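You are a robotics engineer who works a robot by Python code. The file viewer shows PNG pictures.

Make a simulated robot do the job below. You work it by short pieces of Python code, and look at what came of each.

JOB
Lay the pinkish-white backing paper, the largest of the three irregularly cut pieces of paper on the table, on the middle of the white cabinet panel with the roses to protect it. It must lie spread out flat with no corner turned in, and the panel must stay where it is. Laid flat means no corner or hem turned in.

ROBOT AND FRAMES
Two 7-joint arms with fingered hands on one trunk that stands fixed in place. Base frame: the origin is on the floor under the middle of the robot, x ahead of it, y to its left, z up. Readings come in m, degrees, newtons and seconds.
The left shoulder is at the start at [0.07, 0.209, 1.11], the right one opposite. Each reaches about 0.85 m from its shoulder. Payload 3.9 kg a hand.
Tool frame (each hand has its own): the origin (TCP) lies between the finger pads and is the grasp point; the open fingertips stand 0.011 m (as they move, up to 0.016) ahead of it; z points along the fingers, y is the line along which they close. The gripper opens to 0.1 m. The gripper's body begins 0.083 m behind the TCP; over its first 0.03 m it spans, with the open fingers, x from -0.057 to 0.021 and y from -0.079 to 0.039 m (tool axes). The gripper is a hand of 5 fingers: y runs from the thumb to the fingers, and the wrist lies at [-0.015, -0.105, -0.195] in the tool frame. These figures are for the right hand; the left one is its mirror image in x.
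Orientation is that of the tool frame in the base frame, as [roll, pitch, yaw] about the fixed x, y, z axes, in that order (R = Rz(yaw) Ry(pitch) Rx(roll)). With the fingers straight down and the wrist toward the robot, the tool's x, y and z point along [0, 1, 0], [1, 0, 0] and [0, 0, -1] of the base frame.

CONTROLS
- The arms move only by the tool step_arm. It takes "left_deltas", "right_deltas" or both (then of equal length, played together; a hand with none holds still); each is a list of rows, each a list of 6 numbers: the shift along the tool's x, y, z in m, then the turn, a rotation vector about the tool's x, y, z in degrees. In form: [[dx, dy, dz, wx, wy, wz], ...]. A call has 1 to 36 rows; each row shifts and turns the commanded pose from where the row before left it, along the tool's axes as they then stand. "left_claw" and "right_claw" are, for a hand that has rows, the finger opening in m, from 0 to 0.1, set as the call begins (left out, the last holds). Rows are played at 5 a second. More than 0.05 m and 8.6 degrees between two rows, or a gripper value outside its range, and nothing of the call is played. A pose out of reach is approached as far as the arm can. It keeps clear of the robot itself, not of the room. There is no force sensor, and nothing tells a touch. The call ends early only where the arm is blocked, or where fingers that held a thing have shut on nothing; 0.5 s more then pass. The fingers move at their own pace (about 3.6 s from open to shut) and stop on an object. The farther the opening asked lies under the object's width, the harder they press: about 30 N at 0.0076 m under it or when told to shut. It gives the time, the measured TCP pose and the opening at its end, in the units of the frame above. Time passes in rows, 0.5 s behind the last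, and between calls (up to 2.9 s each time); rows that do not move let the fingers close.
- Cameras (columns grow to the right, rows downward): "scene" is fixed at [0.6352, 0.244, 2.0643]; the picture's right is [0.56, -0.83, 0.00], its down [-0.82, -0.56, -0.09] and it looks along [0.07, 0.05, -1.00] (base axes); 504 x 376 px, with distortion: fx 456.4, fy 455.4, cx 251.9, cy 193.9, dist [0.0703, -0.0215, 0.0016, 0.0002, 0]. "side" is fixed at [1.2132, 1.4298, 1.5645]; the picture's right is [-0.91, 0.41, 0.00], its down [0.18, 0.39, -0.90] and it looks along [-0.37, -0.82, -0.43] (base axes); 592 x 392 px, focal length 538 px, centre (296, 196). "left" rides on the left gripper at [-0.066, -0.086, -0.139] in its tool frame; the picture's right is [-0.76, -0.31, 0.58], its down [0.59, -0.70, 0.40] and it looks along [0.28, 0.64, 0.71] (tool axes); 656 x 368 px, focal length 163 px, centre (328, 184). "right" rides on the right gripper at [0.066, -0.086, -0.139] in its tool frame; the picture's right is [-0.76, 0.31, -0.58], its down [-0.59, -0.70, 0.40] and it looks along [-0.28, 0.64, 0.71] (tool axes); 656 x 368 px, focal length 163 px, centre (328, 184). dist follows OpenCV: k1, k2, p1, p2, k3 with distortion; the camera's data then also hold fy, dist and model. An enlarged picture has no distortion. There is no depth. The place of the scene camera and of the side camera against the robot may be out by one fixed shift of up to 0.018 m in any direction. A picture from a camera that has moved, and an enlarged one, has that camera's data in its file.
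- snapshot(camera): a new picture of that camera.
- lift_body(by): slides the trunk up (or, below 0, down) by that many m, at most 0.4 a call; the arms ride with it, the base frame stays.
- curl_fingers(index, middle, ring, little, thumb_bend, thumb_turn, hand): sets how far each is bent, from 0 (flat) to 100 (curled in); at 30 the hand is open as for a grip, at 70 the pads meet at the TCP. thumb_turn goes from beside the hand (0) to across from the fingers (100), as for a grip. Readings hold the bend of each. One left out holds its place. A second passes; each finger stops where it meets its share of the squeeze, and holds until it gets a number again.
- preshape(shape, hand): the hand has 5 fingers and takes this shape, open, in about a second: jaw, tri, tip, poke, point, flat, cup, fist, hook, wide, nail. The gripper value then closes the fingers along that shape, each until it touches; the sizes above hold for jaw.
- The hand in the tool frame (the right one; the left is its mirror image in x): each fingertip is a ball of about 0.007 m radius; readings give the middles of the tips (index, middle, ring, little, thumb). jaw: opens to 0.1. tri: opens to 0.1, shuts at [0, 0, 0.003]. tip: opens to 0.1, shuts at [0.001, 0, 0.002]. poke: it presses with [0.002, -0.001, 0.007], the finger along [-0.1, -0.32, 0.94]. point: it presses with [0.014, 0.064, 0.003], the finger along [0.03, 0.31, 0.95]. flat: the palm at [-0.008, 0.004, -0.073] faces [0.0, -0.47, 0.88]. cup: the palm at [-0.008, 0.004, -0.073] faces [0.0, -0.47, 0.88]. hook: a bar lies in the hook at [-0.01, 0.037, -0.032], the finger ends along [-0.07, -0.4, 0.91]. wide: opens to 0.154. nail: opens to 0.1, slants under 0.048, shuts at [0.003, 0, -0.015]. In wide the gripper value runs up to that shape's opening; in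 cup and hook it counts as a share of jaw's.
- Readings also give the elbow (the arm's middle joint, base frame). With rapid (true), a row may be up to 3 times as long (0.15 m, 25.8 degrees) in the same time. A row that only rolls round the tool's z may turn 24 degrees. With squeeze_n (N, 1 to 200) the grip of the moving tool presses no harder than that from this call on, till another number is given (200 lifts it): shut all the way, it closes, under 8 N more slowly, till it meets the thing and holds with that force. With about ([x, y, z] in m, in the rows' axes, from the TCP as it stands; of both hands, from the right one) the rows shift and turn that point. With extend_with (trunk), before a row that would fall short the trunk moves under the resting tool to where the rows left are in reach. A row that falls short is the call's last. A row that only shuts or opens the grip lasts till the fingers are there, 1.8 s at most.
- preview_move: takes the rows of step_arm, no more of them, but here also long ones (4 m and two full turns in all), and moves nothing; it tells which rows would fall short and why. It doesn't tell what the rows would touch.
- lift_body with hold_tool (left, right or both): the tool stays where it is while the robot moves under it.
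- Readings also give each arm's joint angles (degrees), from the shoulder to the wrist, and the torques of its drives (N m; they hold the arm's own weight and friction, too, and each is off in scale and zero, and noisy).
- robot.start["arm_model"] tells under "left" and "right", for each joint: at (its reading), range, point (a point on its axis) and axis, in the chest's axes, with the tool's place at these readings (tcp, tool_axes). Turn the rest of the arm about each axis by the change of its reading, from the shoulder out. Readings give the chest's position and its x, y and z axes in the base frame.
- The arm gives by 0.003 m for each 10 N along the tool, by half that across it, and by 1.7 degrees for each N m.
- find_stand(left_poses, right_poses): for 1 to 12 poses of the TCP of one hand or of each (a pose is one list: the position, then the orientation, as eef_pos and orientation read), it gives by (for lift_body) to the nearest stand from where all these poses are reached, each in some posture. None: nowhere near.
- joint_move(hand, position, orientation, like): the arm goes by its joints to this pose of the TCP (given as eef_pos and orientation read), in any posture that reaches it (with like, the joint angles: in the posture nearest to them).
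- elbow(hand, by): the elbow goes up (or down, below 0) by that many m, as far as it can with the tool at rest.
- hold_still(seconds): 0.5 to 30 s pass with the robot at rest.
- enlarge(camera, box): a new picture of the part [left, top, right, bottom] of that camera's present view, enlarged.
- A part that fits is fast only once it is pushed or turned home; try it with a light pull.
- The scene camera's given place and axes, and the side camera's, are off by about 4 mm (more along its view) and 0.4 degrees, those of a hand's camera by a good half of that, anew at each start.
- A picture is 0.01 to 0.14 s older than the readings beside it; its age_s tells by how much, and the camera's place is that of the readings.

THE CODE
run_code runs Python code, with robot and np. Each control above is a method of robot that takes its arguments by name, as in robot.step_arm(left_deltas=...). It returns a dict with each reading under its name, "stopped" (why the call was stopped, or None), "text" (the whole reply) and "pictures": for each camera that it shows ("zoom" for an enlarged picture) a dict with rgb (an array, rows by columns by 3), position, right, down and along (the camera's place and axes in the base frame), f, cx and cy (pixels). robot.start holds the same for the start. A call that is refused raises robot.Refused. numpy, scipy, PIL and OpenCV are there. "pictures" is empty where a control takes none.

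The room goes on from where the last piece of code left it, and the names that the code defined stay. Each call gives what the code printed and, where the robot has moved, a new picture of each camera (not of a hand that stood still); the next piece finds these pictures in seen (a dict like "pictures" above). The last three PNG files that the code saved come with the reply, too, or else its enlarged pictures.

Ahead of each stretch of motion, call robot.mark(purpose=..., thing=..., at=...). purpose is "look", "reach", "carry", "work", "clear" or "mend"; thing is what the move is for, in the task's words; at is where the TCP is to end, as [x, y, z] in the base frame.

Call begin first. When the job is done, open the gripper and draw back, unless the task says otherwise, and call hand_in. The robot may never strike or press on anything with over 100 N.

Request:
begin()

```text
The code runs in /workdir/runs/start0.
t: 0.0
left_eef_pos: [0.3923, 0.4529, 1.168]
left_orientation: [180.0, 0.0, 118.4]
left_opening: 0.0999
left_shape: jaw
left_bend: [30.0, 30.0, 30.0, 30.0, 30.0, 98.0]
left_fingertips: [[-0.0057, 0.0557, -0.0002], [0.0111, 0.0569, 0.0042], [0.0278, 0.0583, -0.0003], [0.0425, 0.0542, -0.0215], [-0.0005, -0.0585, 0.0026]]
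left_joint angles: [165.2, 94.6, 64.7, 113.2, 19.5, 144.5, 160.4]
left_joint torques: [7.09, -15.75, 4.66, -0.06, -0.55, -0.75, -0.07]
left_elbow: [0.0828, 0.4997, 1.1092]
right_eef_pos: [0.366, -0.0003, 1.1966]
right_orientation: [-180.0, 0.0, 118.4]
right_opening: 0.1
right_shape: jaw
right_bend: [30.0, 30.0, 30.0, 30.0, 30.0, 98.0]
right_fingertips: [[0.0063, 0.056, 0.0006], [-0.0099, 0.0574, 0.0042], [-0.0286, 0.0564, -0.0002], [-0.0432, 0.0534, -0.0209], [0.0005, -0.0578, 0.0033]]
right_joint angles: [137.7, 41.9, 95.7, 116.6, 79.9, 99.0, -157.2]
right_joint torques: [9.27, 0.19, 5.34, -5.08, -0.63, -0.52, 0.07]
right_elbow: [0.2254, -0.3778, 1.2861]
trunk travel left (down, up): [-0.752, 0.088]
chest position: [-0.0006, -0.0, 1.1102]
chest axes: [[1.0, 0.0, 0.0], [0.0, 1.0, 0.0], [0.0, 0.0, 1.0]]
at 0 s; pictures: scene, right, left, side
```

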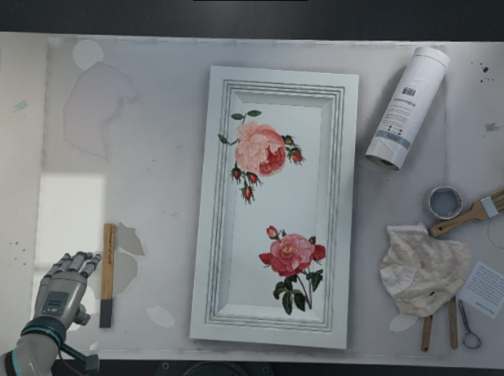

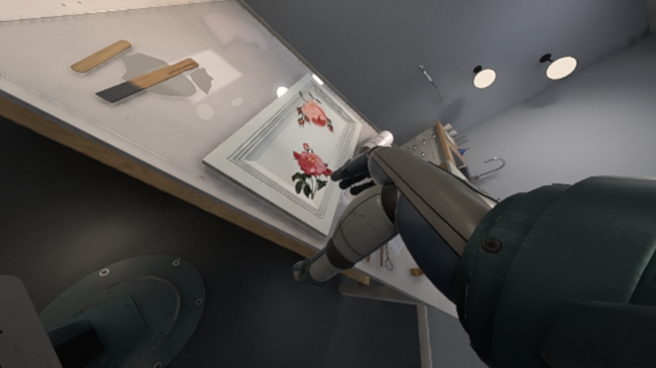

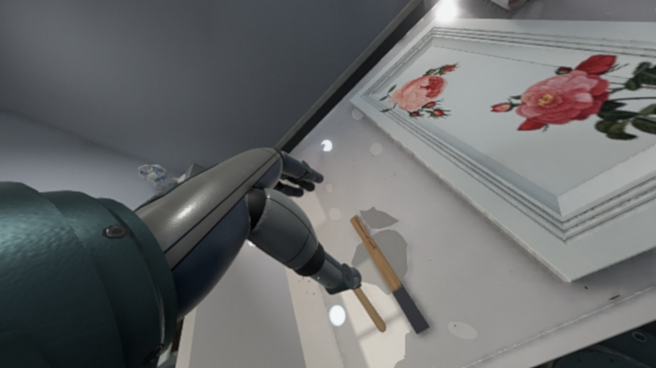

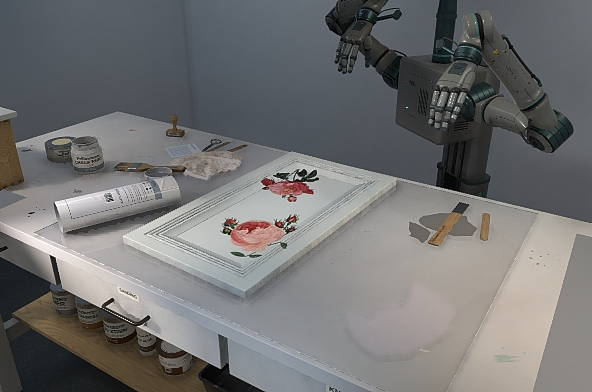

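```python
from PIL import Image
S=robot.start
print(S.keys())
print(S['arm_model'])
for k,p in S['pictures'].items():
    print(k,{a:b for a,b in p.items() if a!='rgb'})
z1=robot.enlarge(camera='scene',box=[40,30,180,180])
z2=robot.enlarge(camera='side',box=[320,260,480,380])
z3=robot.enlarge(camera='scene',box=[170,50,380,360])
for z in (z1,z2,z3):
    p=z['pictures']['zoom'];print(p['rgb'].shape,{a:b for a,b in p.items() if a!='rgb'})
```

```text
dict_keys(['stopped', 'text', 't', 'left_eef_pos', 'left_orientation', 'left_opening', 'left_shape', 'left_bend', 'left_fingertips', 'left_joint angles', 'left_joint torques', 'left_elbow', 'right_eef_pos', 'right_orientation', 'right_opening', 'right_shape', 'right_bend', 'right_fingertips', 'right_joint angles', 'right_joint torques', 'right_elbow', 'trunk travel left (down, up)', 'chest position', 'chest axes', 'pictures', 'arm_model'])
{'left': {'at': [165.22, 94.64, 64.72, 113.19, 19.48, 144.51, 160.35], 'range': [[-66.0, 170.0], [-23.0, 147.0], [-147.0, 147.0], [2.0, 144.0], [-164.0, 164.0], [-164.0, 164.0], [-172.0, 172.0]], 'point': [[0.07, 0.1395, 0.0], [0.07, 0.2087, 0.0], [0.0682, 0.2949, -0.0067], [0.0831, 0.4981, 0.0001], [0.1546, 0.491, 0.0858], [0.2918, 0.4165, 0.2534], [0.3209, 0.4323, 0.2095]], 'axis': [[0.0, -1.0, 0.0], [-0.9669, 0.0, 0.2551], [0.0206, -0.9967, 0.0781], [0.7658, -0.0345, -0.6421], [-0.5989, 0.3254, -0.7317], [-0.8571, 0.4637, 0.2242], [-0.5295, -0.2862, 0.7986]], 'slides': [False, False, False, False, False, False, False], 'tcp': [0.3915, 0.4533, 0.0585], 'tool_axes': [[-0.4755, 0.8797, 0.0001], [0.8797, 0.4755, 0.0001], [0.0, 0.0001, -1.0]]}, 'right': {'at': [137.73, 41.91, 95.65, 116.62, 79.89, 99.05, -157.2], 'range': [[-66.0, 170.0], [-23.0, 147.0], [-147.0, 147.0], [2.0, 144.0], [-164.0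, 164.0], [-164.0, 164.0], [-172.0, 172.0]], 'point': [[0.07, -0.1395, 0.0], [0.07, -0.2088, 0.0], [0.1132, -0.2665, 0.0476], [0.2253, -0.3792, 0.1752], [0.2555, -0.2835, 0.2245], [0.2807, -0.0633, 0.2822], [0.3098, -0.0475, 0.2383]], 'axis': [[0.0, -1.0, 0.0], [0.74, 0.0, -0.6726], [0.5005, -0.668, 0.5507], [-0.7807, -0.0733, 0.6206], [0.1103, 0.9614, 0.2522], [-0.3506, 0.7182, -0.6011], [0.5292, 0.2864, -0.7987]], 'slides': [False, False, False, False, False, False, False], 'tcp': [0.3661, 0.0, 0.0873], 'tool_axes': [[-0.4755, 0.8797, 0.0004], [0.8797, 0.4755, -0.0001], [-0.0002, 0.0003, -1.0]]}}
scene {'position': array([0.6352, 0.244 , 2.0643]), 'right': array([ 0.5629, -0.8265,  0.    ]), 'down': array([-0.8232, -0.5607, -0.0895]), 'along': array([ 0.0739,  0.0504, -0.996 ]), 'f': 456.4, 'cx': 251.9, 'cy': 193.9, 'fy': 455.4, 'dist': array([ 0.0703, -0.0215,  0.0016,  0.0002,  0.    ]), 'model': 'radial', 'age_s': 0.093}
right {'position': array([0.2596, 0.0167, 1.3369]), 'right': array([ 0.6296, -0.5196,  0.5777]), 'down': array([-0.3385, -0.8526, -0.3981]), 'along': array([ 0.6994,  0.0551, -0.7126]), 'f': 163.3, 'cx': 328.0, 'cy': 184.0, 'age_s': 0.088}
left {'position': array([0.3469, 0.354 , 1.3074]), 'right': array([ 0.0889, -0.8112, -0.578 ]), 'down': array([-0.8987,  0.1848, -0.3976]), 'along': array([ 0.4294,  0.5548, -0.7125]), 'f': 163.3, 'cx': 328.0, 'cy': 184.0, 'age_s': 0.065}
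side {'position': array([1.2132, 1.4298, 1.5645]), 'right': array([-0.9133,  0.4074,  0.    ]), 'down': array([ 0.1759,  0.3942, -0.902 ]), 'along': array([-0.3675, -0.8238, -0.4317]), 'f': 538.5, 'cx': 296.0, 'cy': 196.0, 'age_s': 0.086}
(376, 504, 3) {'position': array([0.6352, 0.244 , 2.0643]), 'right': array([ 0.5629, -0.8265,  0.    ]), 'down': array([-0.8232, -0.5607, -0.0895]), 'along': array([ 0.0739,  0.0504, -0.996 ]), 'f': 1152.9, 'cx': 606.0, 'cy': 411.5, 'age_s': 0.093}
(392, 592, 3) {'position': array([1.2132, 1.4298, 1.5645]), 'right': array([-0.9133,  0.4074,  0.    ]), 'down': array([ 0.1759,  0.3942, -0.902 ]), 'along': array([-0.3675, -0.8238, -0.4317]), 'f': 1759.1, 'cx': -43.7, 'cy': -209.1, 'age_s': 0.086}
(376, 504, 3) {'position': array([0.6352, 0.244 , 2.0643]), 'right': array([ 0.5629, -0.8265,  0.    ]), 'down': array([-0.8232, -0.5607, -0.0895]), 'along': array([ 0.0739,  0.0504, -0.996 ]), 'f': 557.4, 'cx': 224.0, 'cy': 175.1, 'age_s': 0.093}
at 0 s; pictures: 002_zoom.png, 003_zoom.png, 004_zoom.png
```

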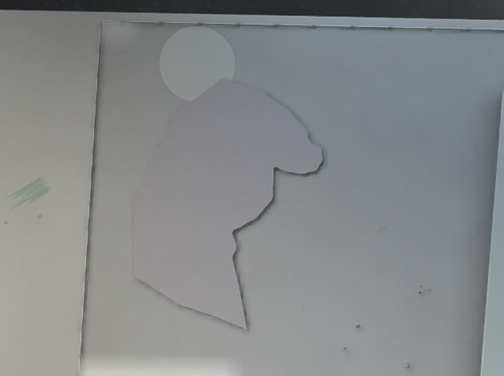

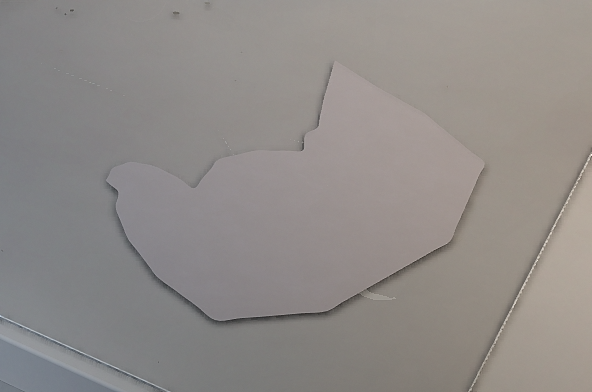

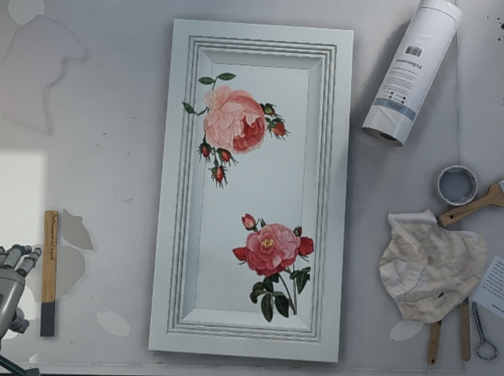

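```python
import cv2
from scipy.spatial.transform import Rotation as Rot
def ray(p,u,v):
    if 'dist' in p:
        K=np.array([[p['f'],0,p['cx']],[0,p['fy'],p['cy']],[0,0,1]])
        x,y=cv2.undistortPoints(np.array([[[u,v]]],float),K,np.array(p['dist']))[0,0]
    else:
        x,y=(u-p['cx'])/p['f'],(v-p['cy'])/p['f']
    d=p['right']*x+p['down']*y+p['along']
    return np.array(p['position']),d/np.linalg.norm(d)
def tri(*obs):
    A=np.zeros((3,3));b=np.zeros(3);rs=[]
    for p,u,v in obs:
        o,d=ray(p,u,v);M=np.eye(3)-np.outer(d,d);A+=M;b+=M@o;rs.append((o,M))
    X=np.linalg.solve(A,b)
    return X,[float(np.linalg.norm(M@(X-o))) for o,M in rs]
def onz(p,u,v,z):
    o,d=ray(p,u,v);return o+d*(z-o[2])/d[2]
def proj(p,X):
    d=np.array(X)-p['position'];z=d@p['along']
    return np.array([p['cx']+p['f']*(d@p['right'])/z,p['cy']+p['f']*(d@p['down'])/z]).T
np.set_printoptions(precision=4,suppress=True)
Z1,Z2,Z3=[z['pictures']['zoom'] for z in (z1,z2,z3)]
for a,b in [((247,330),(335,61)),((134,277),(485,163)),((275,167),(194,188)),((233,232),(304,151)),((223,79),(215,319))]:
    print(tri((Z1,*a),(Z2,*b)))
P=S['pictures']
for a,b in [((174,19),(245,291)),((353,31),(123,236)),((338,363),(292,152)),((149,349),(396,179))]:
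    print(tri((Z3,*a),(P['side'],*b)))
z4=robot.enlarge(camera='side',box=[110,140,410,320])
z5=robot.enlarge(camera='side',box=[190,240,300,320])
z6=robot.enlarge(camera='side',box=[360,165,550,275])
```

```text
(array([0.5878, 0.6489, 0.9047]), [0.0037274232638180318, 0.003727423263817815])
(array([0.5675, 0.7757, 0.9046]), [0.004235395169976053, 0.004235395169976127])
(array([0.7413, 0.7249, 0.9046]), [0.003402425744690934, 0.003402425744690741])
(array([0.6614, 0.7208, 0.9041]), [0.0031449703852163362, 0.00314497038521629])
(array([0.7872, 0.8241, 0.9038]), [0.003878269394988644, 0.003878269394988565])
(array([0.938, 0.573, 0.924]), [0.0048502473023736906, 0.004850247302373692])
(array([1.13  , 0.2473, 0.9242]), [0.005807404282173784, 0.005807404282173784])
(array([ 0.541 , -0.099 ,  0.9264]), [0.004302830403734351, 0.004302830403734495])
(array([0.3511, 0.2274, 0.9269]), [0.0035817411646690374, 0.0035817411646689385])
at 0 s; pictures: 005_zoom.png, 006_zoom.png, 007_zoom.png
```

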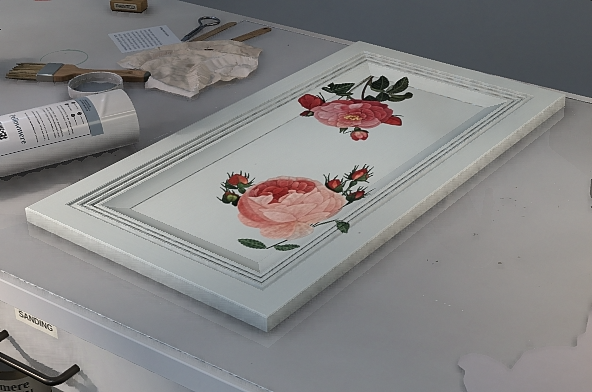

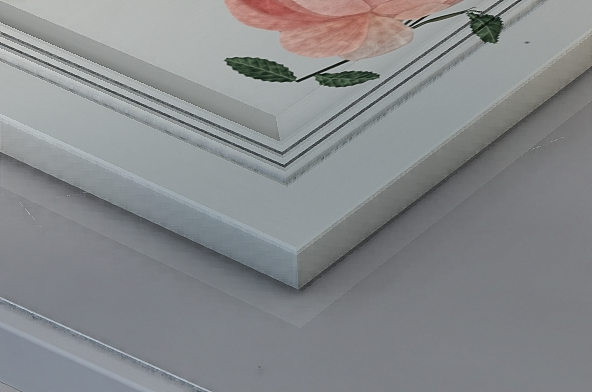

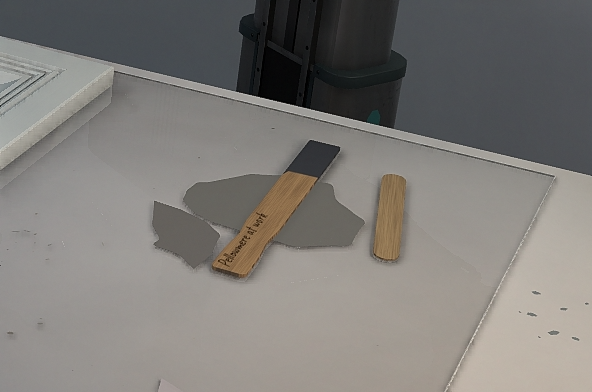

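```python
def zoom(cam,box):
    return robot.enlarge(camera=cam,box=[int(round(b)) for b in box])['pictures']['zoom']
def zoom_at(cam,X,w,pics=None):
    p=(pics or P)[cam];H,W=p['rgb'].shape[:2]
    u,v=proj(p,X);h=w*H/W
    l=min(max(u-w/2,0),W-w);t=min(max(v-h/2,0),H-h)
    return zoom(cam,[l,t,l+w,t+h])
La=zoom_at('left',[0.66,0.76,0.904],110)
Ra=zoom_at('right',[0.66,0.76,0.904],110)
Lb=zoom_at('left',[0.42,0.50,0.904],130)
```

```text
at 0 s; pictures: 008_zoom.png, 009_zoom.png, 010_zoom.png
```

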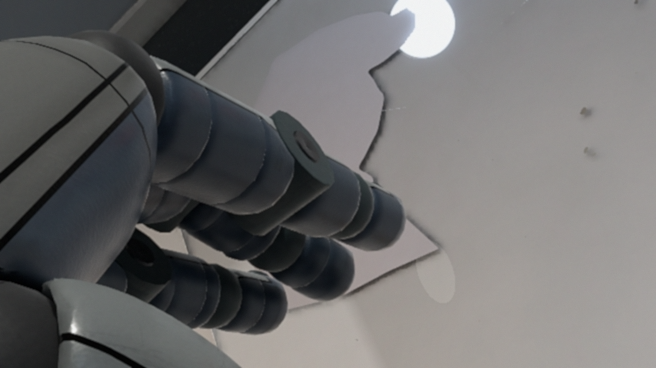

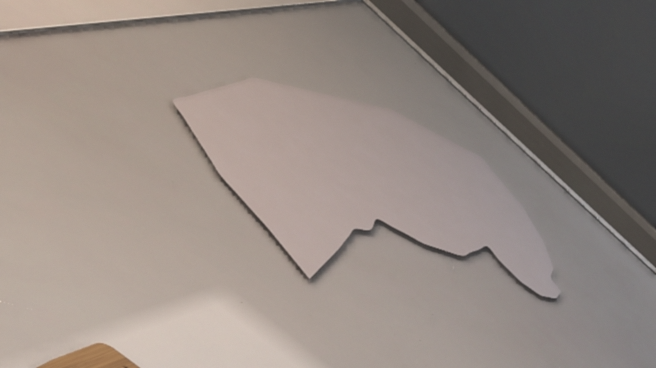

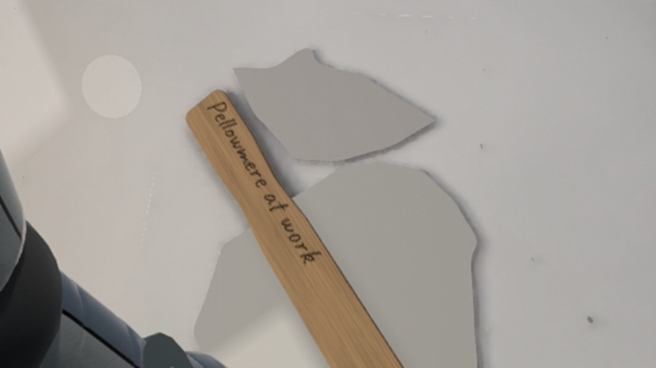

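```python
print(tri((La,441,248),(Ra,309,278)))
print(tri((La,369,71),(Ra,486,246)))
print(tri((La,360,170),(Ra,377,219)))
def mosaic(ps,name,cols=2):
    W=max(p['rgb'].shape[1] for p in ps);H=max(p['rgb'].shape[0] for p in ps)
    rows=(len(ps)+cols-1)//cols
    im=np.zeros((400*rows,660*cols,3),np.uint8)
    for i,p in enumerate(ps):
        h,w=p['rgb'].shape[:2];r,c=divmod(i,cols)
        im[400*r:400*r+h,660*c:660*c+w]=p['rgb']
    Image.fromarray(im).save(name)
G={}
for nm,X in [('A',[0.351,0.227,0.92]),('B',[0.938,0.573,0.92]),('C',[0.44,0.49,0.904])]:
    G[nm]=[zoom_at(c,X,110) for c in ('scene','side','left','right')]
    mosaic(G[nm],f'm{nm}.png')
```

```text
(array([0.6005, 0.6653, 0.8973]), [0.00463208163322829, 0.004632081633228315])
(array([0.7612, 0.7498, 0.8913]), [0.004290345044534906, 0.004290345044534706])
(array([0.6785, 0.7437, 0.8925]), [0.0055039790526247145, 0.005503979052625003])
at 0 s; pictures: mA.png, mB.png, mC.png
```

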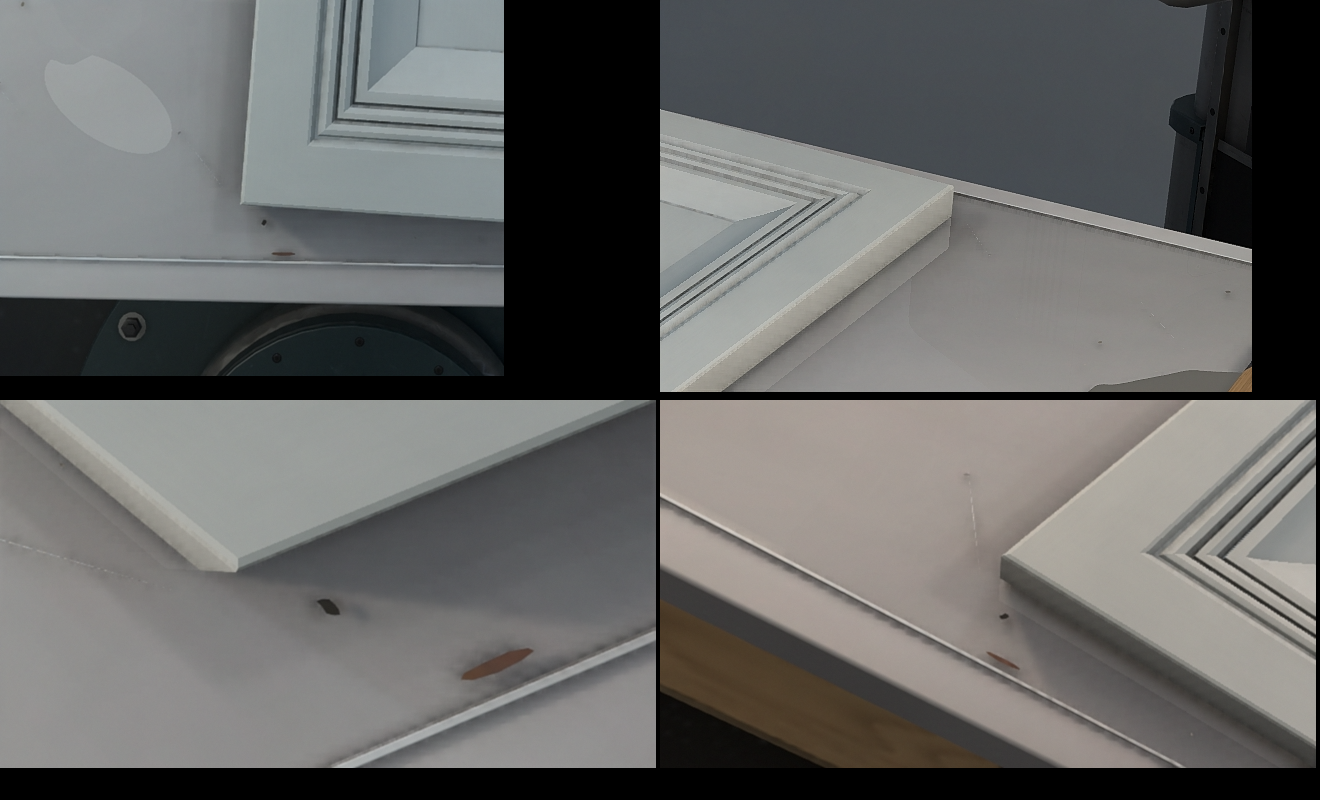

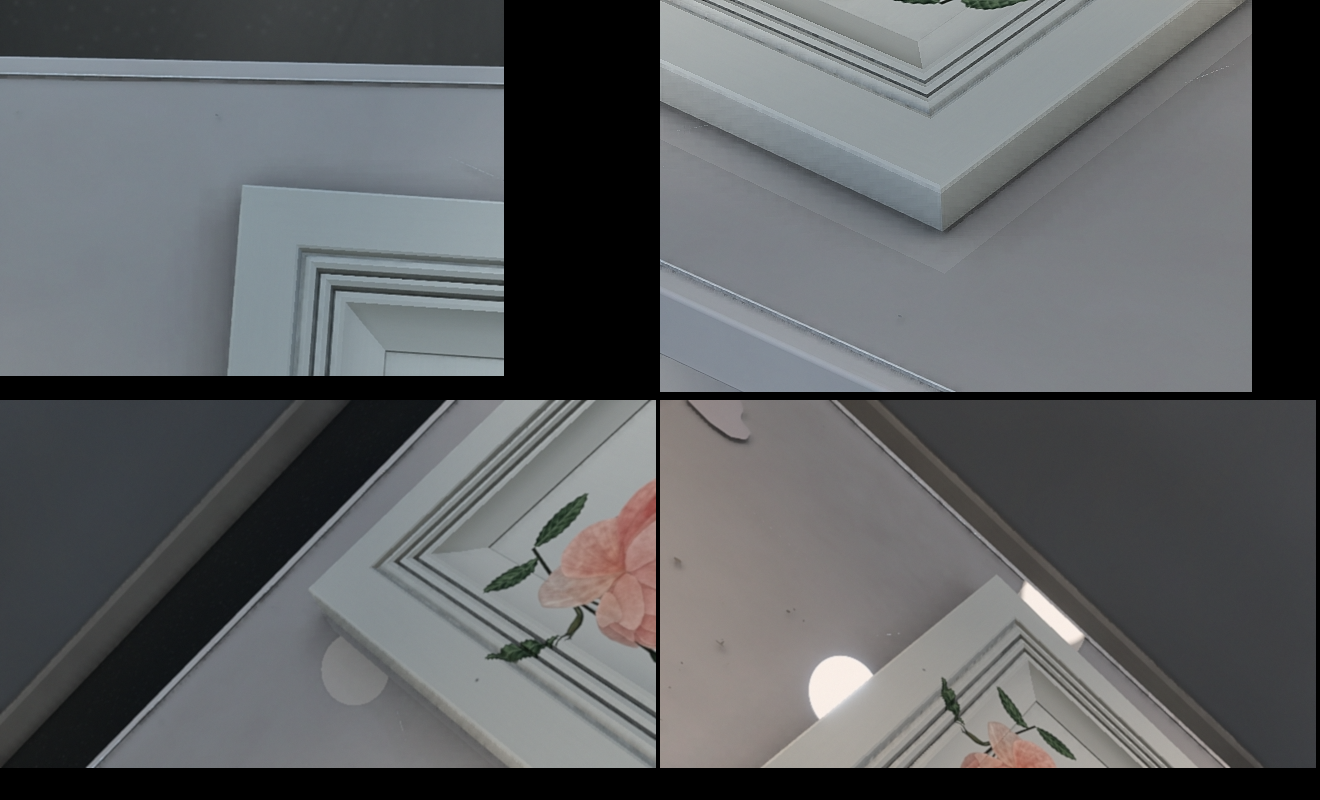

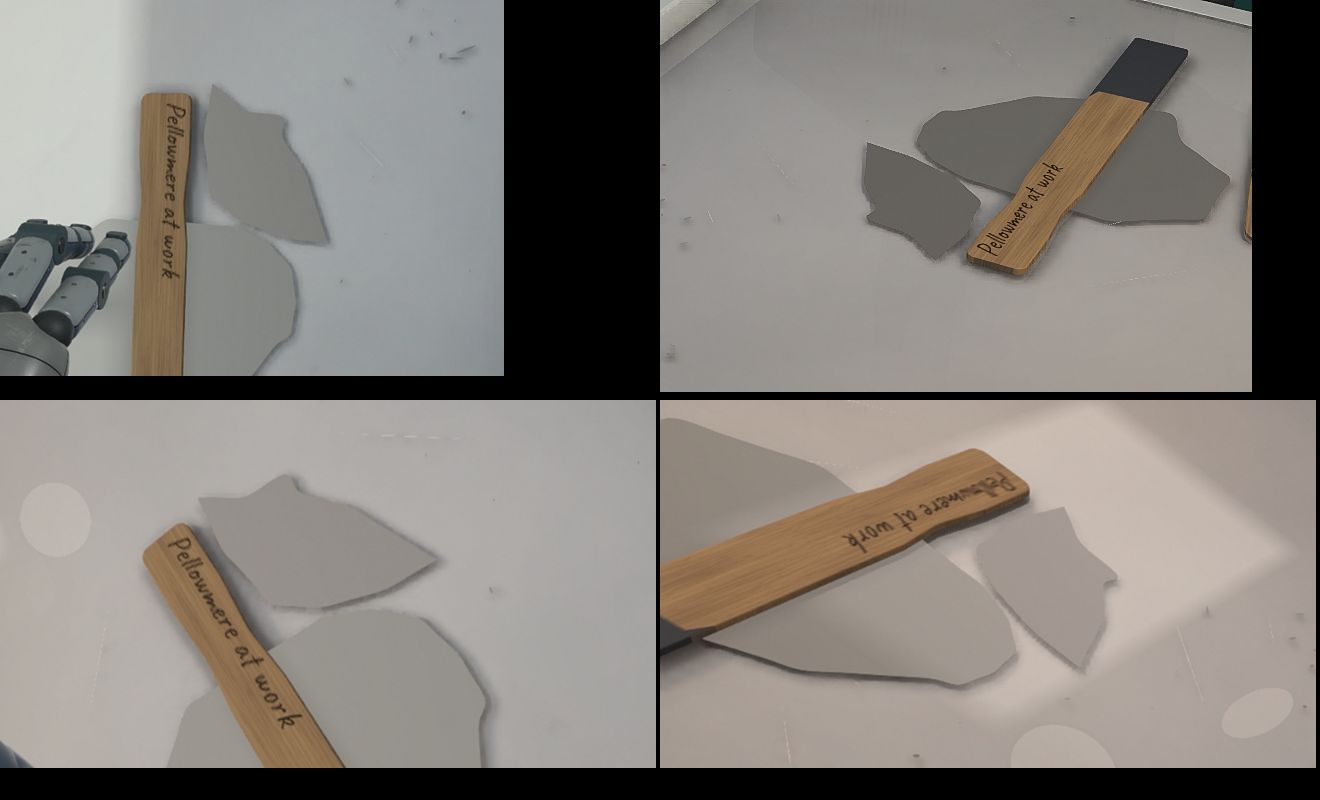

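```python
for nm,X in [('D',[0.541,-0.099,0.92]),('E',[1.13,0.247,0.92])]:
    G[nm]=[zoom_at(c,X,110) for c in ('scene','side','left','right')]
    mosaic(G[nm],f'm{nm}.png')
def pose(r,h='left'):
    return np.array(r[h+'_eef_pos']),Rot.from_euler('xyz',r[h+'_orientation'],degrees=True).as_matrix()
def tips(r,h='left'):
    p,R=pose(r,h);return p+np.array(r[h+'_fingertips'])@R.T
G['F']=[zoom_at('scene',tips(S)[1],84),zoom_at('side',tips(S)[1],99),zoom_at('side',tips(S,'right')[1],99),zoom_at('left',S['left_eef_pos'],300)]
out=[]
for p in G['F']:
    q=dict(p);im=p['rgb'].copy()
    for h in ('left','right'):
        for t in tips(S,h):
            u,v=proj(p,t)
            cv2.circle(im,(int(u),int(v)),int(abs(0.007*p['f']/((t-p['position'])@p['along']))),(255,0,0),1)
    q['rgb']=im;out.append(q)
mosaic(out,'mF.png')
```

```text
at 0 s; pictures: mD.png, mE.png, mF.png
```

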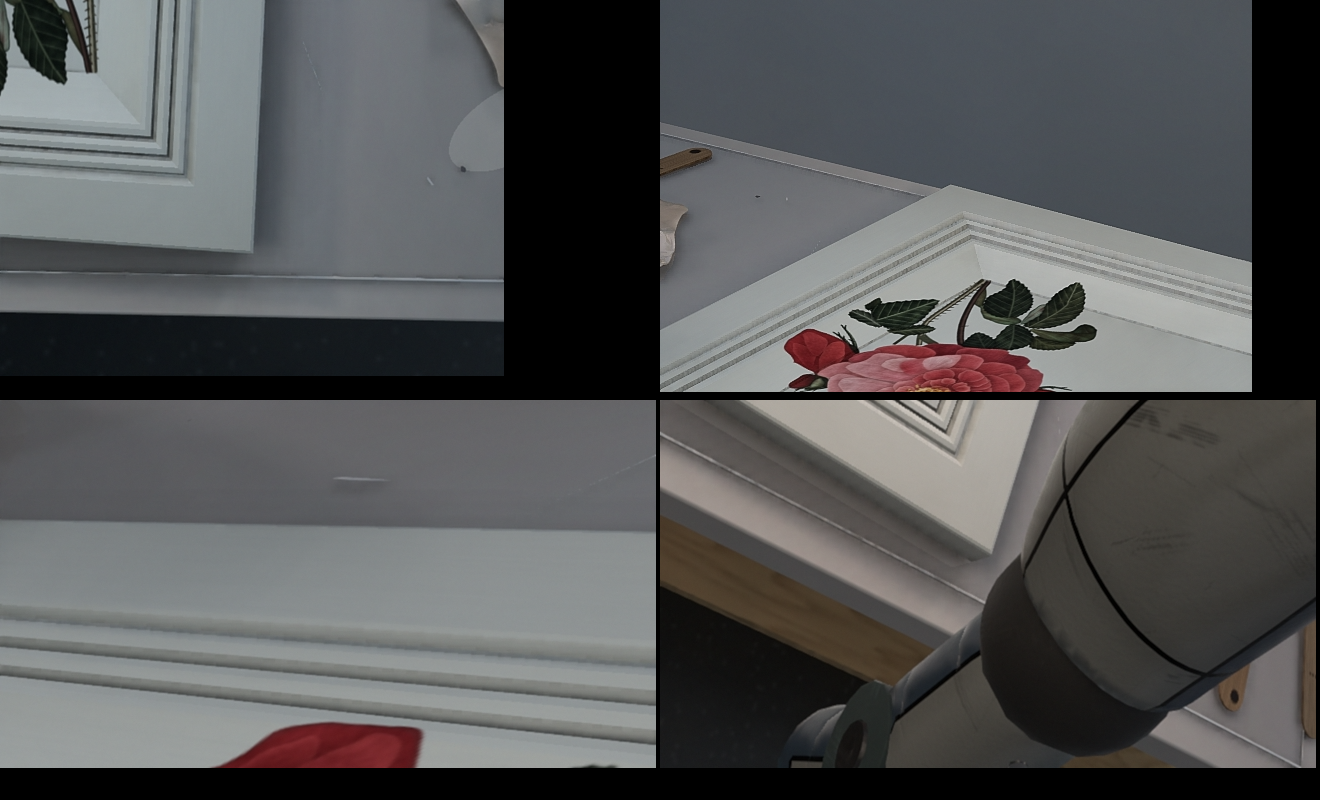

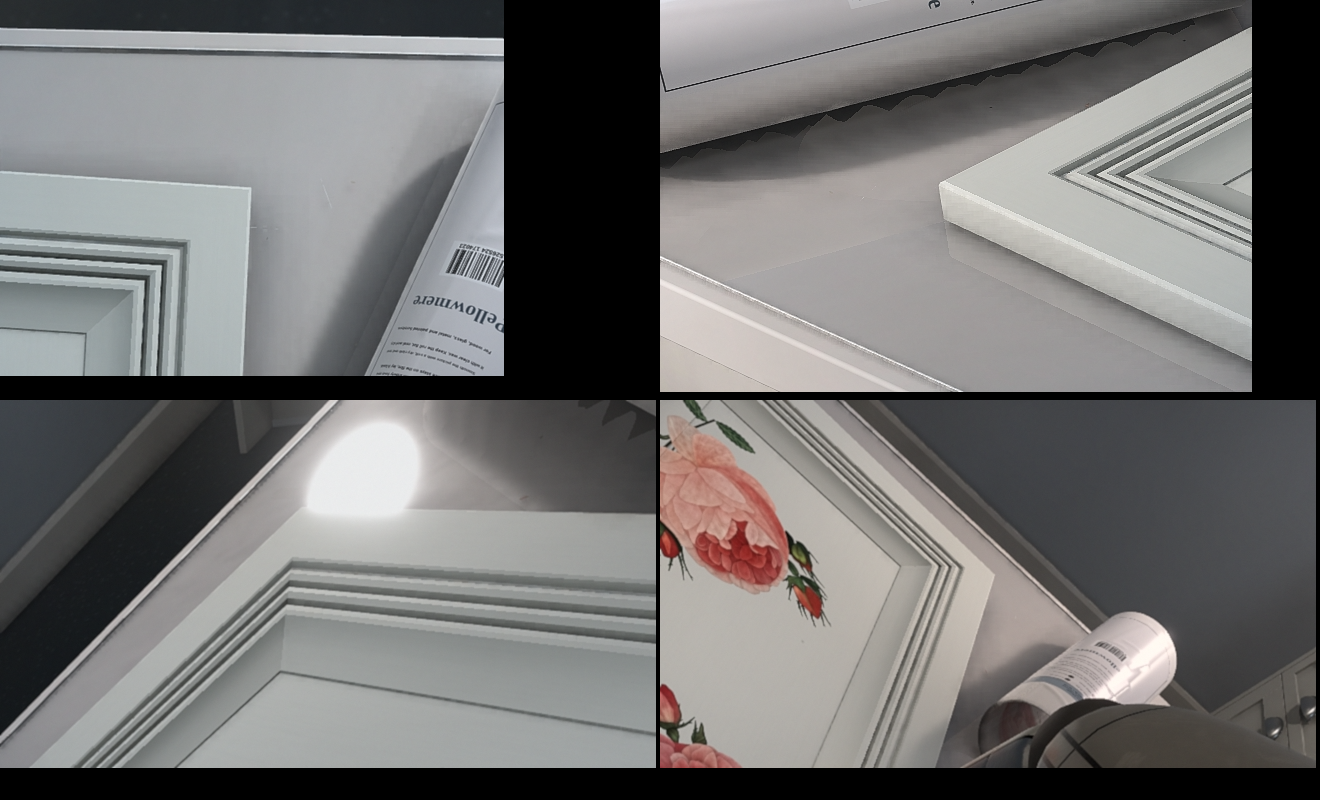

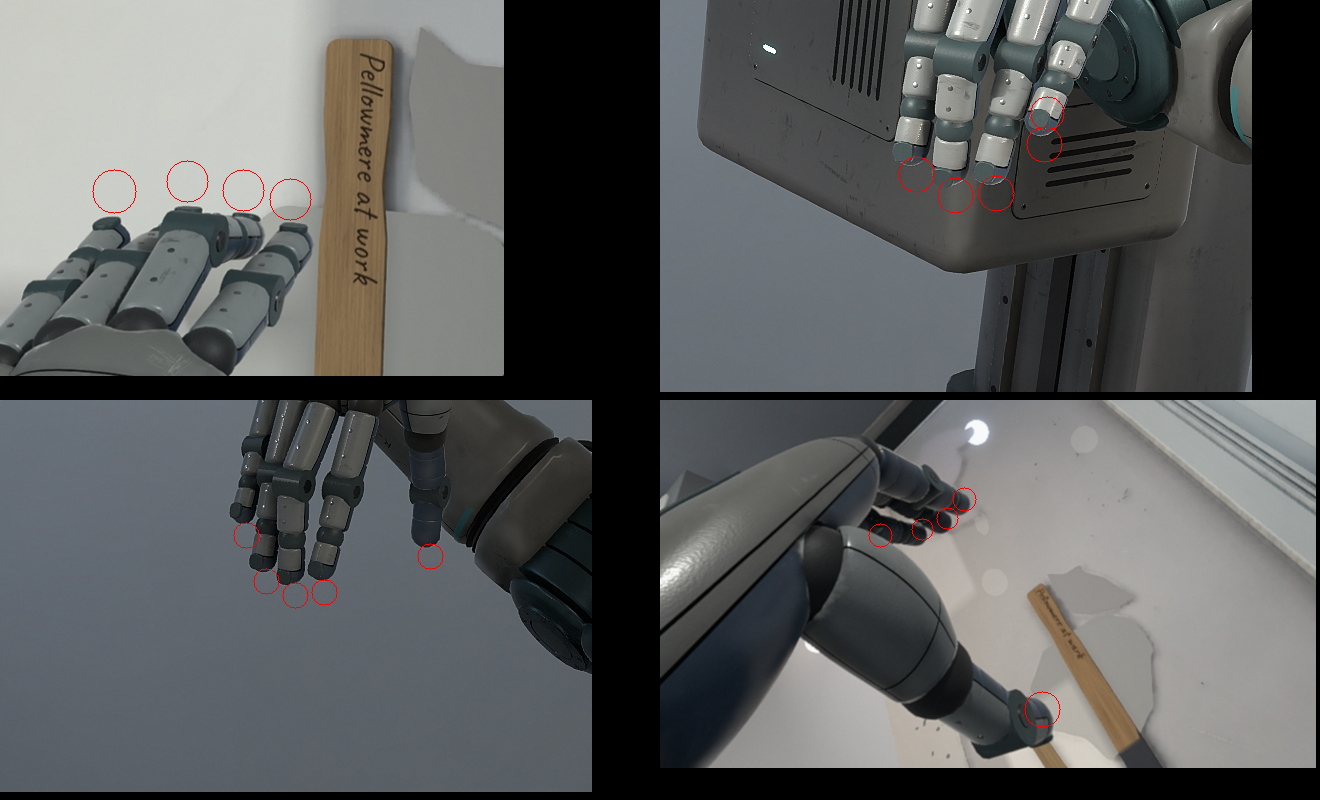

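```python
from scipy.optimize import least_squares
cams=['scene','side','left','right']
OBS={}
def add(nm,ps,uvs):
    OBS.setdefault(nm,[])
    for c,p,uv in zip(cams,ps,uvs):
        if uv is not None: OBS[nm].append((c,p,uv))
add('pA',G['A'],[(242,204),(291,186),(237,161),(343,157)])
add('pB',G['B'],[(243,185),(282,189),(310,190),(337,176)])
add('pD',G['D'],[(253,251),(291,185),None,(332,153)])
add('pE',G['E'],[(250,187),(280,183),(303,108),(334,175)])
add('s1',G['C'],[(328,244),(207,143),(438,160),(421,268)])
add('s2',G['C'],[(212,85),(274,260),(198,98),(404,107)])
PP=[Z1,Z2,La,Ra]
add('k1',PP,[(247,330),(335,61),(441,248),(309,278)])
add('k2',PP,[(275,167),(194,188),(369,71),(486,246)])
add('k3',PP,[(233,232),(304,151),(360,170),(377,219)])
add('k4',PP,[(134,277),(485,163),None,(173,100)])
add('t1',G['A'],[(264,222),None,(329,207),(344,216)])
add('t2',G['A'],[(283,254),None,(497,264),(343,260)])
KN=[]
tl=tips(S);tr=tips(S,'right')
for i,uv in [(0,(292,245)),(3,(110,237)),(1,(243,232))]: KN.append(('scene',G['F'][0],uv,tl[i],5))
for i,uv in enumerate([(251,149),(290,168),(331,169),(381,120)]): KN.append(('side',G['F'][1],uv,tl[i],4))
for i,uv in enumerate([(322,167),(291,171),(262,158),(242,111),(426,133)]): KN.append(('side',G['F'][2],uv,tr[i],4))
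names=list(OBS)
def corr(p,c,x):
    i=cams.index(c);d=x[6*i:6*i+3].copy();w=x[6*i+3:6*i+6]
    B=np.array([p['right'],p['down'],p['along']]).T
    q=dict(p);q['position']=p['position']+B@d+(x[24:27] if i<2 else 0)
    B2=B@Rot.from_rotvec(w).as_matrix()
    q['right'],q['down'],q['along']=B2.T
    return q
def res(x):
    r=[]
    for i in range(4):
        s=1 if i<2 else .55
        r+=list(x[6*i:6*i+3]/(np.array([.003,.003,.005])*s))+list(x[6*i+3:6*i+6]/(np.radians(.3)*s))
    r+=list(x[24:27]/.01)
    Xs=x[29:].reshape(-1,3)
    for n,X in zip(names,Xs):
        for c,p,uv in OBS[n]: r+=list((proj(corr(p,c,x),X)-uv)/1.5)
        if n[0]=='p': r.append((X[2]-x[27])/.0005)
        if n[0]=='k': r.append((X[2]-x[28])/.0005)
    for c,p,uv,X,s in KN: r+=list((proj(corr(p,c,x),X)-uv)/s)
    return np.array(r)
x0=np.r_[np.zeros(27),.92,.9,np.concatenate([tri(*[(p,*uv) for c,p,uv in OBS[n]])[0] for n in names])]
sol=least_squares(res,x0,x_scale=0.01);XC=sol.x
cov=np.linalg.inv(sol.jac.T@sol.jac);sd=np.sqrt(np.diag(cov))
print(sol.cost,len(sol.fun));print(XC[:24].reshape(4,6),XC[24:29],sd[24:29])
PT=dict(zip(names,XC[29:].reshape(-1,3)))
for n in names: print(n,PT[n])
```

```text
17.576149526820533 147
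[[-0.0005 -0.001   0.0021  0.0041  0.002   0.0013]
 [-0.0001 -0.0006  0.0004 -0.0052  0.0027 -0.0014]
 [ 0.0021 -0.0017  0.0024  0.0035  0.0006 -0.0006]
 [-0.0018  0.0005 -0.001  -0.0001 -0.0042 -0.0019]] [ 0.0058  0.007  -0.0016  0.9193  0.9004] [0.003  0.0031 0.0031 0.0012 0.0012]
pA [0.3572 0.2376 0.9193]
pB [0.9465 0.5837 0.9193]
pD [ 0.5488 -0.0879  0.9193]
pE [1.1384 0.2574 0.9192]
s1 [0.453  0.4453 0.9004]
s2 [0.4886 0.5486 0.9005]
k1 [0.5968 0.6607 0.9004]
k2 [0.7496 0.7364 0.9005]
k3 [0.6702 0.7323 0.9003]
k4 [0.5774 0.787  0.9004]
t1 [0.3505 0.222  0.9011]
t2 [0.3429 0.2041 0.9015]
at 0 s; pictures: none, as the robot has not moved
```

```python
def C(p,c): return corr(p,c,XC)
def triC(ps,uvs): return tri(*[(C(p,c),*uv) for c,p,uv in zip(cams,ps,uvs) if uv is not None])
print('inner E',triC(G['E'],[(87,332),(567,184),(279,272),(241,166)]))
print('inner B',triC(G['B'],[(385,351),None,(489,148),None]))
print('stem end',triC(G['D'],[(90,72),(328,281),None,None]))
print('groove E',triC(G['E'],[(131,291),(494,178),None,None]))
outl=[(335,61),(420,110),(485,163),(451,240),(326,311),(218,320),(157,275),(128,238),(116,207),(118,193),(106,180),(113,167),(131,161),(160,167),(194,188),(217,158),(257,150),(304,151),(305,134),(319,127),(324,96)]
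OUT=np.array([onz(C(Z2,'side'),u,v,0.9004) for u,v in outl])
m=cv2.moments((OUT[:,:2]*1000).astype(np.float32));cen=np.array([m['m10'],m['m01']])/m['m00']/1000
print(OUT[:,:2],cen,m['m00']/1e6)
ev,evec=np.linalg.eigh([[m['mu20'],m['mu11']],[m['mu11'],m['mu02']]]);print(np.degrees(np.arctan2(evec[1,1],evec[0,1])),np.ptp(OUT[:,:2]@evec,axis=0))
PC=np.mean([PT[k] for k in ('pA','pB','pD','pE')],0);print(PC)
def ortho(p,x0,x1,y0,y1,z,s=1000):
    xs=np.arange(x1,x0,-1/s);ys=np.arange(y1,y0,-1/s)
    Y,X=np.meshgrid(ys,xs);Q=np.stack([X,Y,np.full_like(X,z)],-1).reshape(-1,3)
    uv=proj(p,Q).reshape(len(xs),len(ys),2).astype(np.float32)
    return cv2.remap(p['rgb'],uv[...,0],uv[...,1],cv2.INTER_CUBIC)
W0=zoom('scene',[0,10,480,368])
im=ortho(C(W0,'scene'),0.0,1.2,-0.15,1.05,0.91,800)
def px(X): return (int((1.05-X[1])*800),int((1.2-X[0])*800))
cv2.polylines(im,[np.array([px(X) for X in OUT])],True,(255,0,0),1)
for X in (cen,PC,[0.07,0.209]): cv2.circle(im,px(X),4,(0,0,255),-1)
for r in (0.6,0.7,0.8): cv2.circle(im,px([0.07,0.209]),int(r*800),(0,255,0),1)
Image.fromarray(im).save('o.png')
```

```text
inner E (array([1.0204, 0.2887, 0.9077]), [0.001217107009135119, 0.0012497487455595516, 0.0004886900698388675, 0.00021768414988222368])
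inner B (array([0.916 , 0.4666, 0.9072]), [0.00017739524945266038, 0.00017739524945252323])
stem end (array([0.5771, 0.0315, 0.9066]), [5.420752720191119e-05, 5.420752720182027e-05])
groove E (array([1.0512, 0.2807, 0.9137]), [0.0015653630415067388, 0.0015653630415063573])
[[0.5971 0.661 ]
 [0.5796 0.7275]
 [0.5771 0.7868]
 [0.6404 0.8348]
 [0.7384 0.8538]
 [0.7951 0.8361]
 [0.8072 0.7923]
 [0.8068 0.7589]
 [0.7999 0.7324]
 [0.7927 0.7217]
 [0.7934 0.7083]
 [0.7837 0.6992]
 [0.771  0.6985]
 [0.7579 0.7106]
 [0.7495 0.7359]
 [0.7221 0.7171]
 [0.6957 0.7203]
 [0.6701 0.7327]
 [0.6599 0.7188]
 [0.6479 0.7164]
 [0.6262 0.6905]] [0.6929 0.7721] 0.028163878880320115
-165.9848578892864 [0.1663 0.2365]
[0.7477 0.2477 0.9193]
at 0 s; pictures: o.png
```

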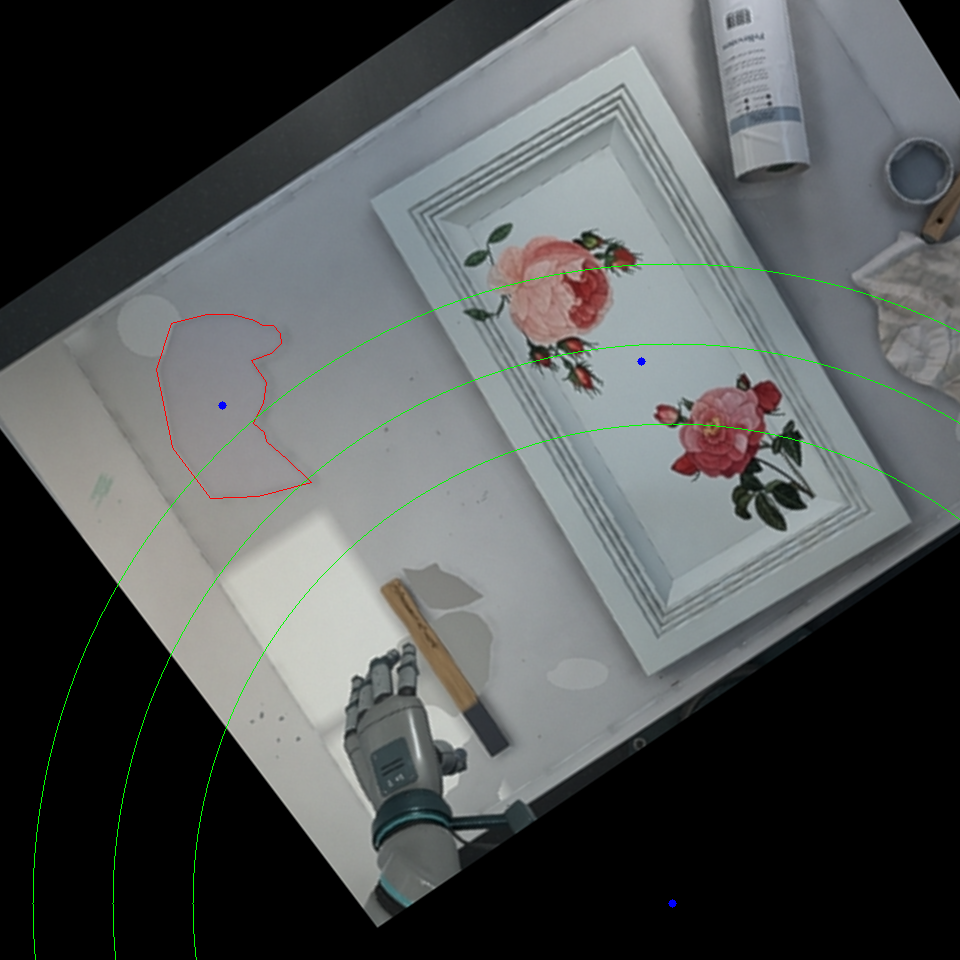

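```python
AM=S['arm_model']['left']
q0=np.array(AM['at']);AX=np.array(AM['axis']);AX/=np.linalg.norm(AX,axis=1)[:,None];AP=np.array(AM['point']);RG=np.array(AM['range'])
def fk(q,cz=1.1102):
    R=np.eye(3);t=np.zeros(3);pts=[];axs=[]
    for i in range(7):
        pts.append(R@AP[i]+t+[0,0,cz]);axs.append(R@AX[i])
        Ri=Rot.from_rotvec(AX[i]*np.radians(q[i]-q0[i])).as_matrix()
        t=R@(AP[i]-Ri@AP[i])+t;R=R@Ri
    return R@np.array(AM['tcp'])+t+[0,0,cz],R@np.array(AM['tool_axes']).T,np.array(pts),np.array(axs)
def ik(p,R,qi,cz=1.1102):
    def f(q):
        a,B,_,_=fk(q,cz)
        return np.r_[(a-p)*1000,Rot.from_matrix(B@R.T).as_rotvec()*300,(q-qi)*0.01]
    s=least_squares(f,np.clip(qi,RG[:,0]+.1,RG[:,1]-.1),bounds=(RG[:,0],RG[:,1]))
    return s.x,np.linalg.norm(s.fun[:6])
RD=np.array([[0,1,0],[1,0,0],[0,0,-1]],float).T
def ori(h,t=0,pitch=0):
    # heading of closing line h; t>0 leans the wrist to the right; pitch>0 raises the finger side
    return Rot.from_euler('ZYX',[h,-pitch,t],degrees=True).as_matrix()@RD
def eul(R): return list(Rot.from_matrix(R).as_euler('xyz',degrees=True))
WR=np.array([0.015,-0.105,-0.195])
for g in ([0.615,0.746,0.91],[0.612,0.73,0.91]):
  for h,t,pi in [(12,30,3),(12,35,3),(12,40,3),(18,30,3),(18,35,3),(18,25,3),(20,20,3)]:
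    R=ori(h,t,pi);w=np.array(g)+R@WR
    q,e=ik(np.array(g),R,q0)
    print(g,h,t,pi,round(np.linalg.norm(w-[0.07,0.209,1.11]),3),q.round(0),round(e,1),fk(q)[2][3])
print(robot.find_stand(left_poses=[[0.615,0.746,0.91]+eul(ori(12,35,3))]))
print(robot.find_stand(left_poses=[[0.612,0.73,0.91]+eul(ori(15,30,3))]))
```

```text
[0.615, 0.746, 0.91] 12 30 3 0.624 [ 86.  56.  91.  23.  66.  46. 144.] 0.0 [0.2548 0.4315 1.0975]
[0.615, 0.746, 0.91] 12 35 3 0.617 [ 89.  60.  81.  32.  61.  43. 156.] 0.0 [0.2413 0.4421 1.1019]
[0.615, 0.746, 0.91] 12 40 3 0.611 [ 91.  61.  75.  37.  53.  42. 165.] 0.0 [0.2354 0.4465 1.1056]
[0.615, 0.746, 0.91] 18 30 3 0.626 [ 86.  52.  91.  19.  60.  48. 151.] 0.0 [0.2691 0.4187 1.0971]
[0.615, 0.746, 0.91] 18 35 3 0.621 [ 88.  56.  82.  28.  55.  47. 162.] 0.0 [0.2562 0.4304 1.0999]
[0.615, 0.746, 0.91] 18 25 3 0.632 [ 86.  50.  97.  11.  65.  49. 142.] 4.1 [0.2792 0.4088 1.0992]
[0.615, 0.746, 0.91] 20 20 3 0.639 [ 87.  50.  95.  11.  70.  51. 142.] 9.8 [0.2761 0.4121 1.1012]
[0.612, 0.73, 0.91] 12 30 3 0.611 [ 91.  63.  79.  37.  64.  46. 156.] 0.0 [0.228  0.4515 1.1081]
[0.612, 0.73, 0.91] 12 35 3 0.604 [ 94.  64.  73.  42.  57.  45. 165.] 0.0 [0.2229 0.4547 1.1119]
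[0.612, 0.73, 0.91] 12 40 3 0.599 [ 95.  64.  70.  46.  48.  45. 172.] 0.0 [0.2204 0.4563 1.1129]
[0.612, 0.73, 0.91] 18 30 3 0.614 [ 91.  60.  79.  35.  58.  49. 164.] 0.0 [0.2382 0.4445 1.1079]
[0.612, 0.73, 0.91] 18 35 3 0.609 [ 93.  61.  74.  39.  51.  49. 171.] 0.0 [0.2356 0.4464 1.1103]
[0.612, 0.73, 0.91] 18 25 3 0.619 [ 89.  59.  85.  30.  64.  50. 156.] 0.0 [0.2445 0.4399 1.1043]
[0.612, 0.73, 0.91] 20 20 3 0.626 [ 87.  55.  94.  20.  65.  53. 149.] 0.0 [0.2612 0.4262 1.1012]
{'stopped': None, 'text': 'by: None', 'by': None, 'pictures': {}}
{'stopped': None, 'text': 'by: None', 'by': None, 'pictures': {}}
at 0 s; pictures: scene, side
```

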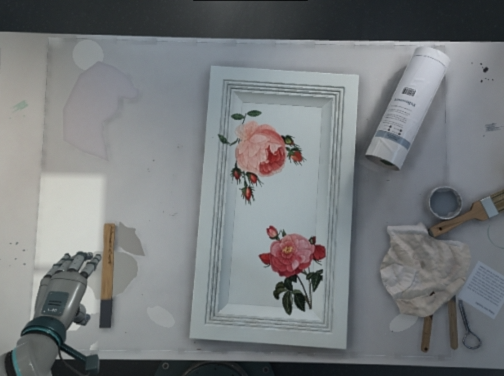

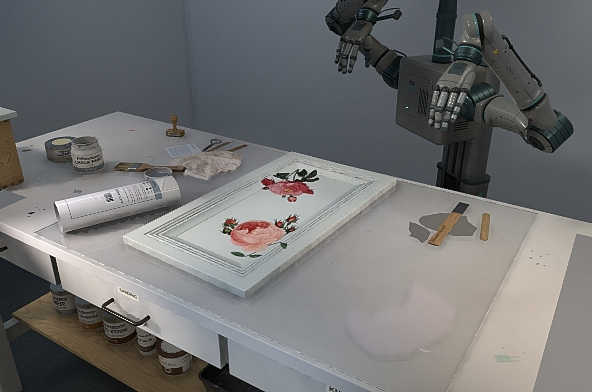

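```python
from scipy.spatial.transform import Slerp
def rows_of(path,p,R):
    rows=[]
    for p1,R1 in path:
        rows.append([float(v) for v in np.r_[R.T@(np.array(p1)-p),Rot.from_matrix(R.T@R1).as_rotvec(degrees=True)]]);p,R=np.array(p1),R1
    return rows
def line(p,R,p1,R1,n,ease=True):
    s=np.arange(1,n+1)/n
    if ease: s=(1-np.cos(np.pi*s))/2
    sl=Slerp([0,1],Rot.from_matrix([R,R1]))
    return [(p+(np.array(p1)-p)*a,sl(min(a,1)).as_matrix()) for a in s]
p0,R0=pose(S)
for g,o in [([0.615,0.746,0.91],(12,35,3)),([0.612,0.73,0.91],(12,30,3)),([0.612,0.73,0.91],(12,35,3)),([0.605,0.72,0.91],(30,15,15)),([0.60,0.70,0.91],(40,0,5))]:
    r=robot.preview_move(left_deltas=rows_of(line(p0,R0,g,ori(*o),30,False),p0,R0))
    print(g,o,r['text'])
for d in (0.62,0.66,0.68,0.70,0.72):
    print(d,robot.find_stand(left_poses=[[0.07+d*np.cos(.75),0.209+d*np.sin(.75),0.91]+eul(ori(45,0,0))])['by'])
```

```text
[0.615, 0.746, 0.91] (12, 35, 3) every row is in reach
left fingertips at the last pose, as now bent (base frame): [[0.669, 0.753, 0.909], [0.667, 0.769, 0.916], [0.665, 0.78, 0.929], [0.66, 0.78, 0.954], [0.557, 0.736, 0.904]]
[0.612, 0.73, 0.91] (12, 30, 3) every row is in reach
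left fingertips at the last pose, as now bent (base frame): [[0.666, 0.737, 0.91], [0.665, 0.753, 0.915], [0.662, 0.766, 0.927], [0.657, 0.767, 0.953], [0.554, 0.72, 0.905]]
[0.612, 0.73, 0.91] (12, 35, 3) every row is in reach
left fingertips at the last pose, as now bent (base frame): [[0.666, 0.737, 0.909], [0.664, 0.753, 0.916], [0.662, 0.764, 0.929], [0.657, 0.764, 0.954], [0.554, 0.72, 0.904]]
[0.605, 0.72, 0.91] (30, 15, 15) left hand would fall short: row 14, 15, 16, 17, 18, 19, 20, 21, 22, 23, 24, 25, 26, 27, 28, 29, 30 (row 14: joint 1, 7 at its end (1 is at the shoulder); short by 0.015 m and 1.0 degrees; another posture of the arm reaches the last pose; with extend_with the robot looks for a place from which the rows are in reach)
left fingertips at the last pose, as now bent (base frame): [[0.653, 0.742, 0.923], [0.646, 0.758, 0.924], [0.638, 0.771, 0.932], [0.624, 0.774, 0.954], [0.556, 0.693, 0.892]]
[0.6, 0.7, 0.91] (40, 0, 5) left hand would fall short: row 11, 12, 13, 14, 15, 16, 17, 18, 19, 20, 21, 22, 23, 24, 25, 26, 27, 28, 29, 30 (row 11: joint 1, 7 at its end (1 is at the shoulder); short by 0.012 m and 1.0 degrees; another posture of the arm reaches the last pose; with extend_with the robot looks for a place from which the rows are in reach)
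left fingertips at the last pose, as now bent (base frame): [[0.645, 0.732, 0.916], [0.636, 0.746, 0.912], [0.625, 0.76, 0.916], [0.611, 0.767, 0.937], [0.555, 0.664, 0.903]]
0.62 0.0
0.66 0.0
0.68 0.0
0.7 0.0
0.72 None
at 0 s; pictures: scene, side
```

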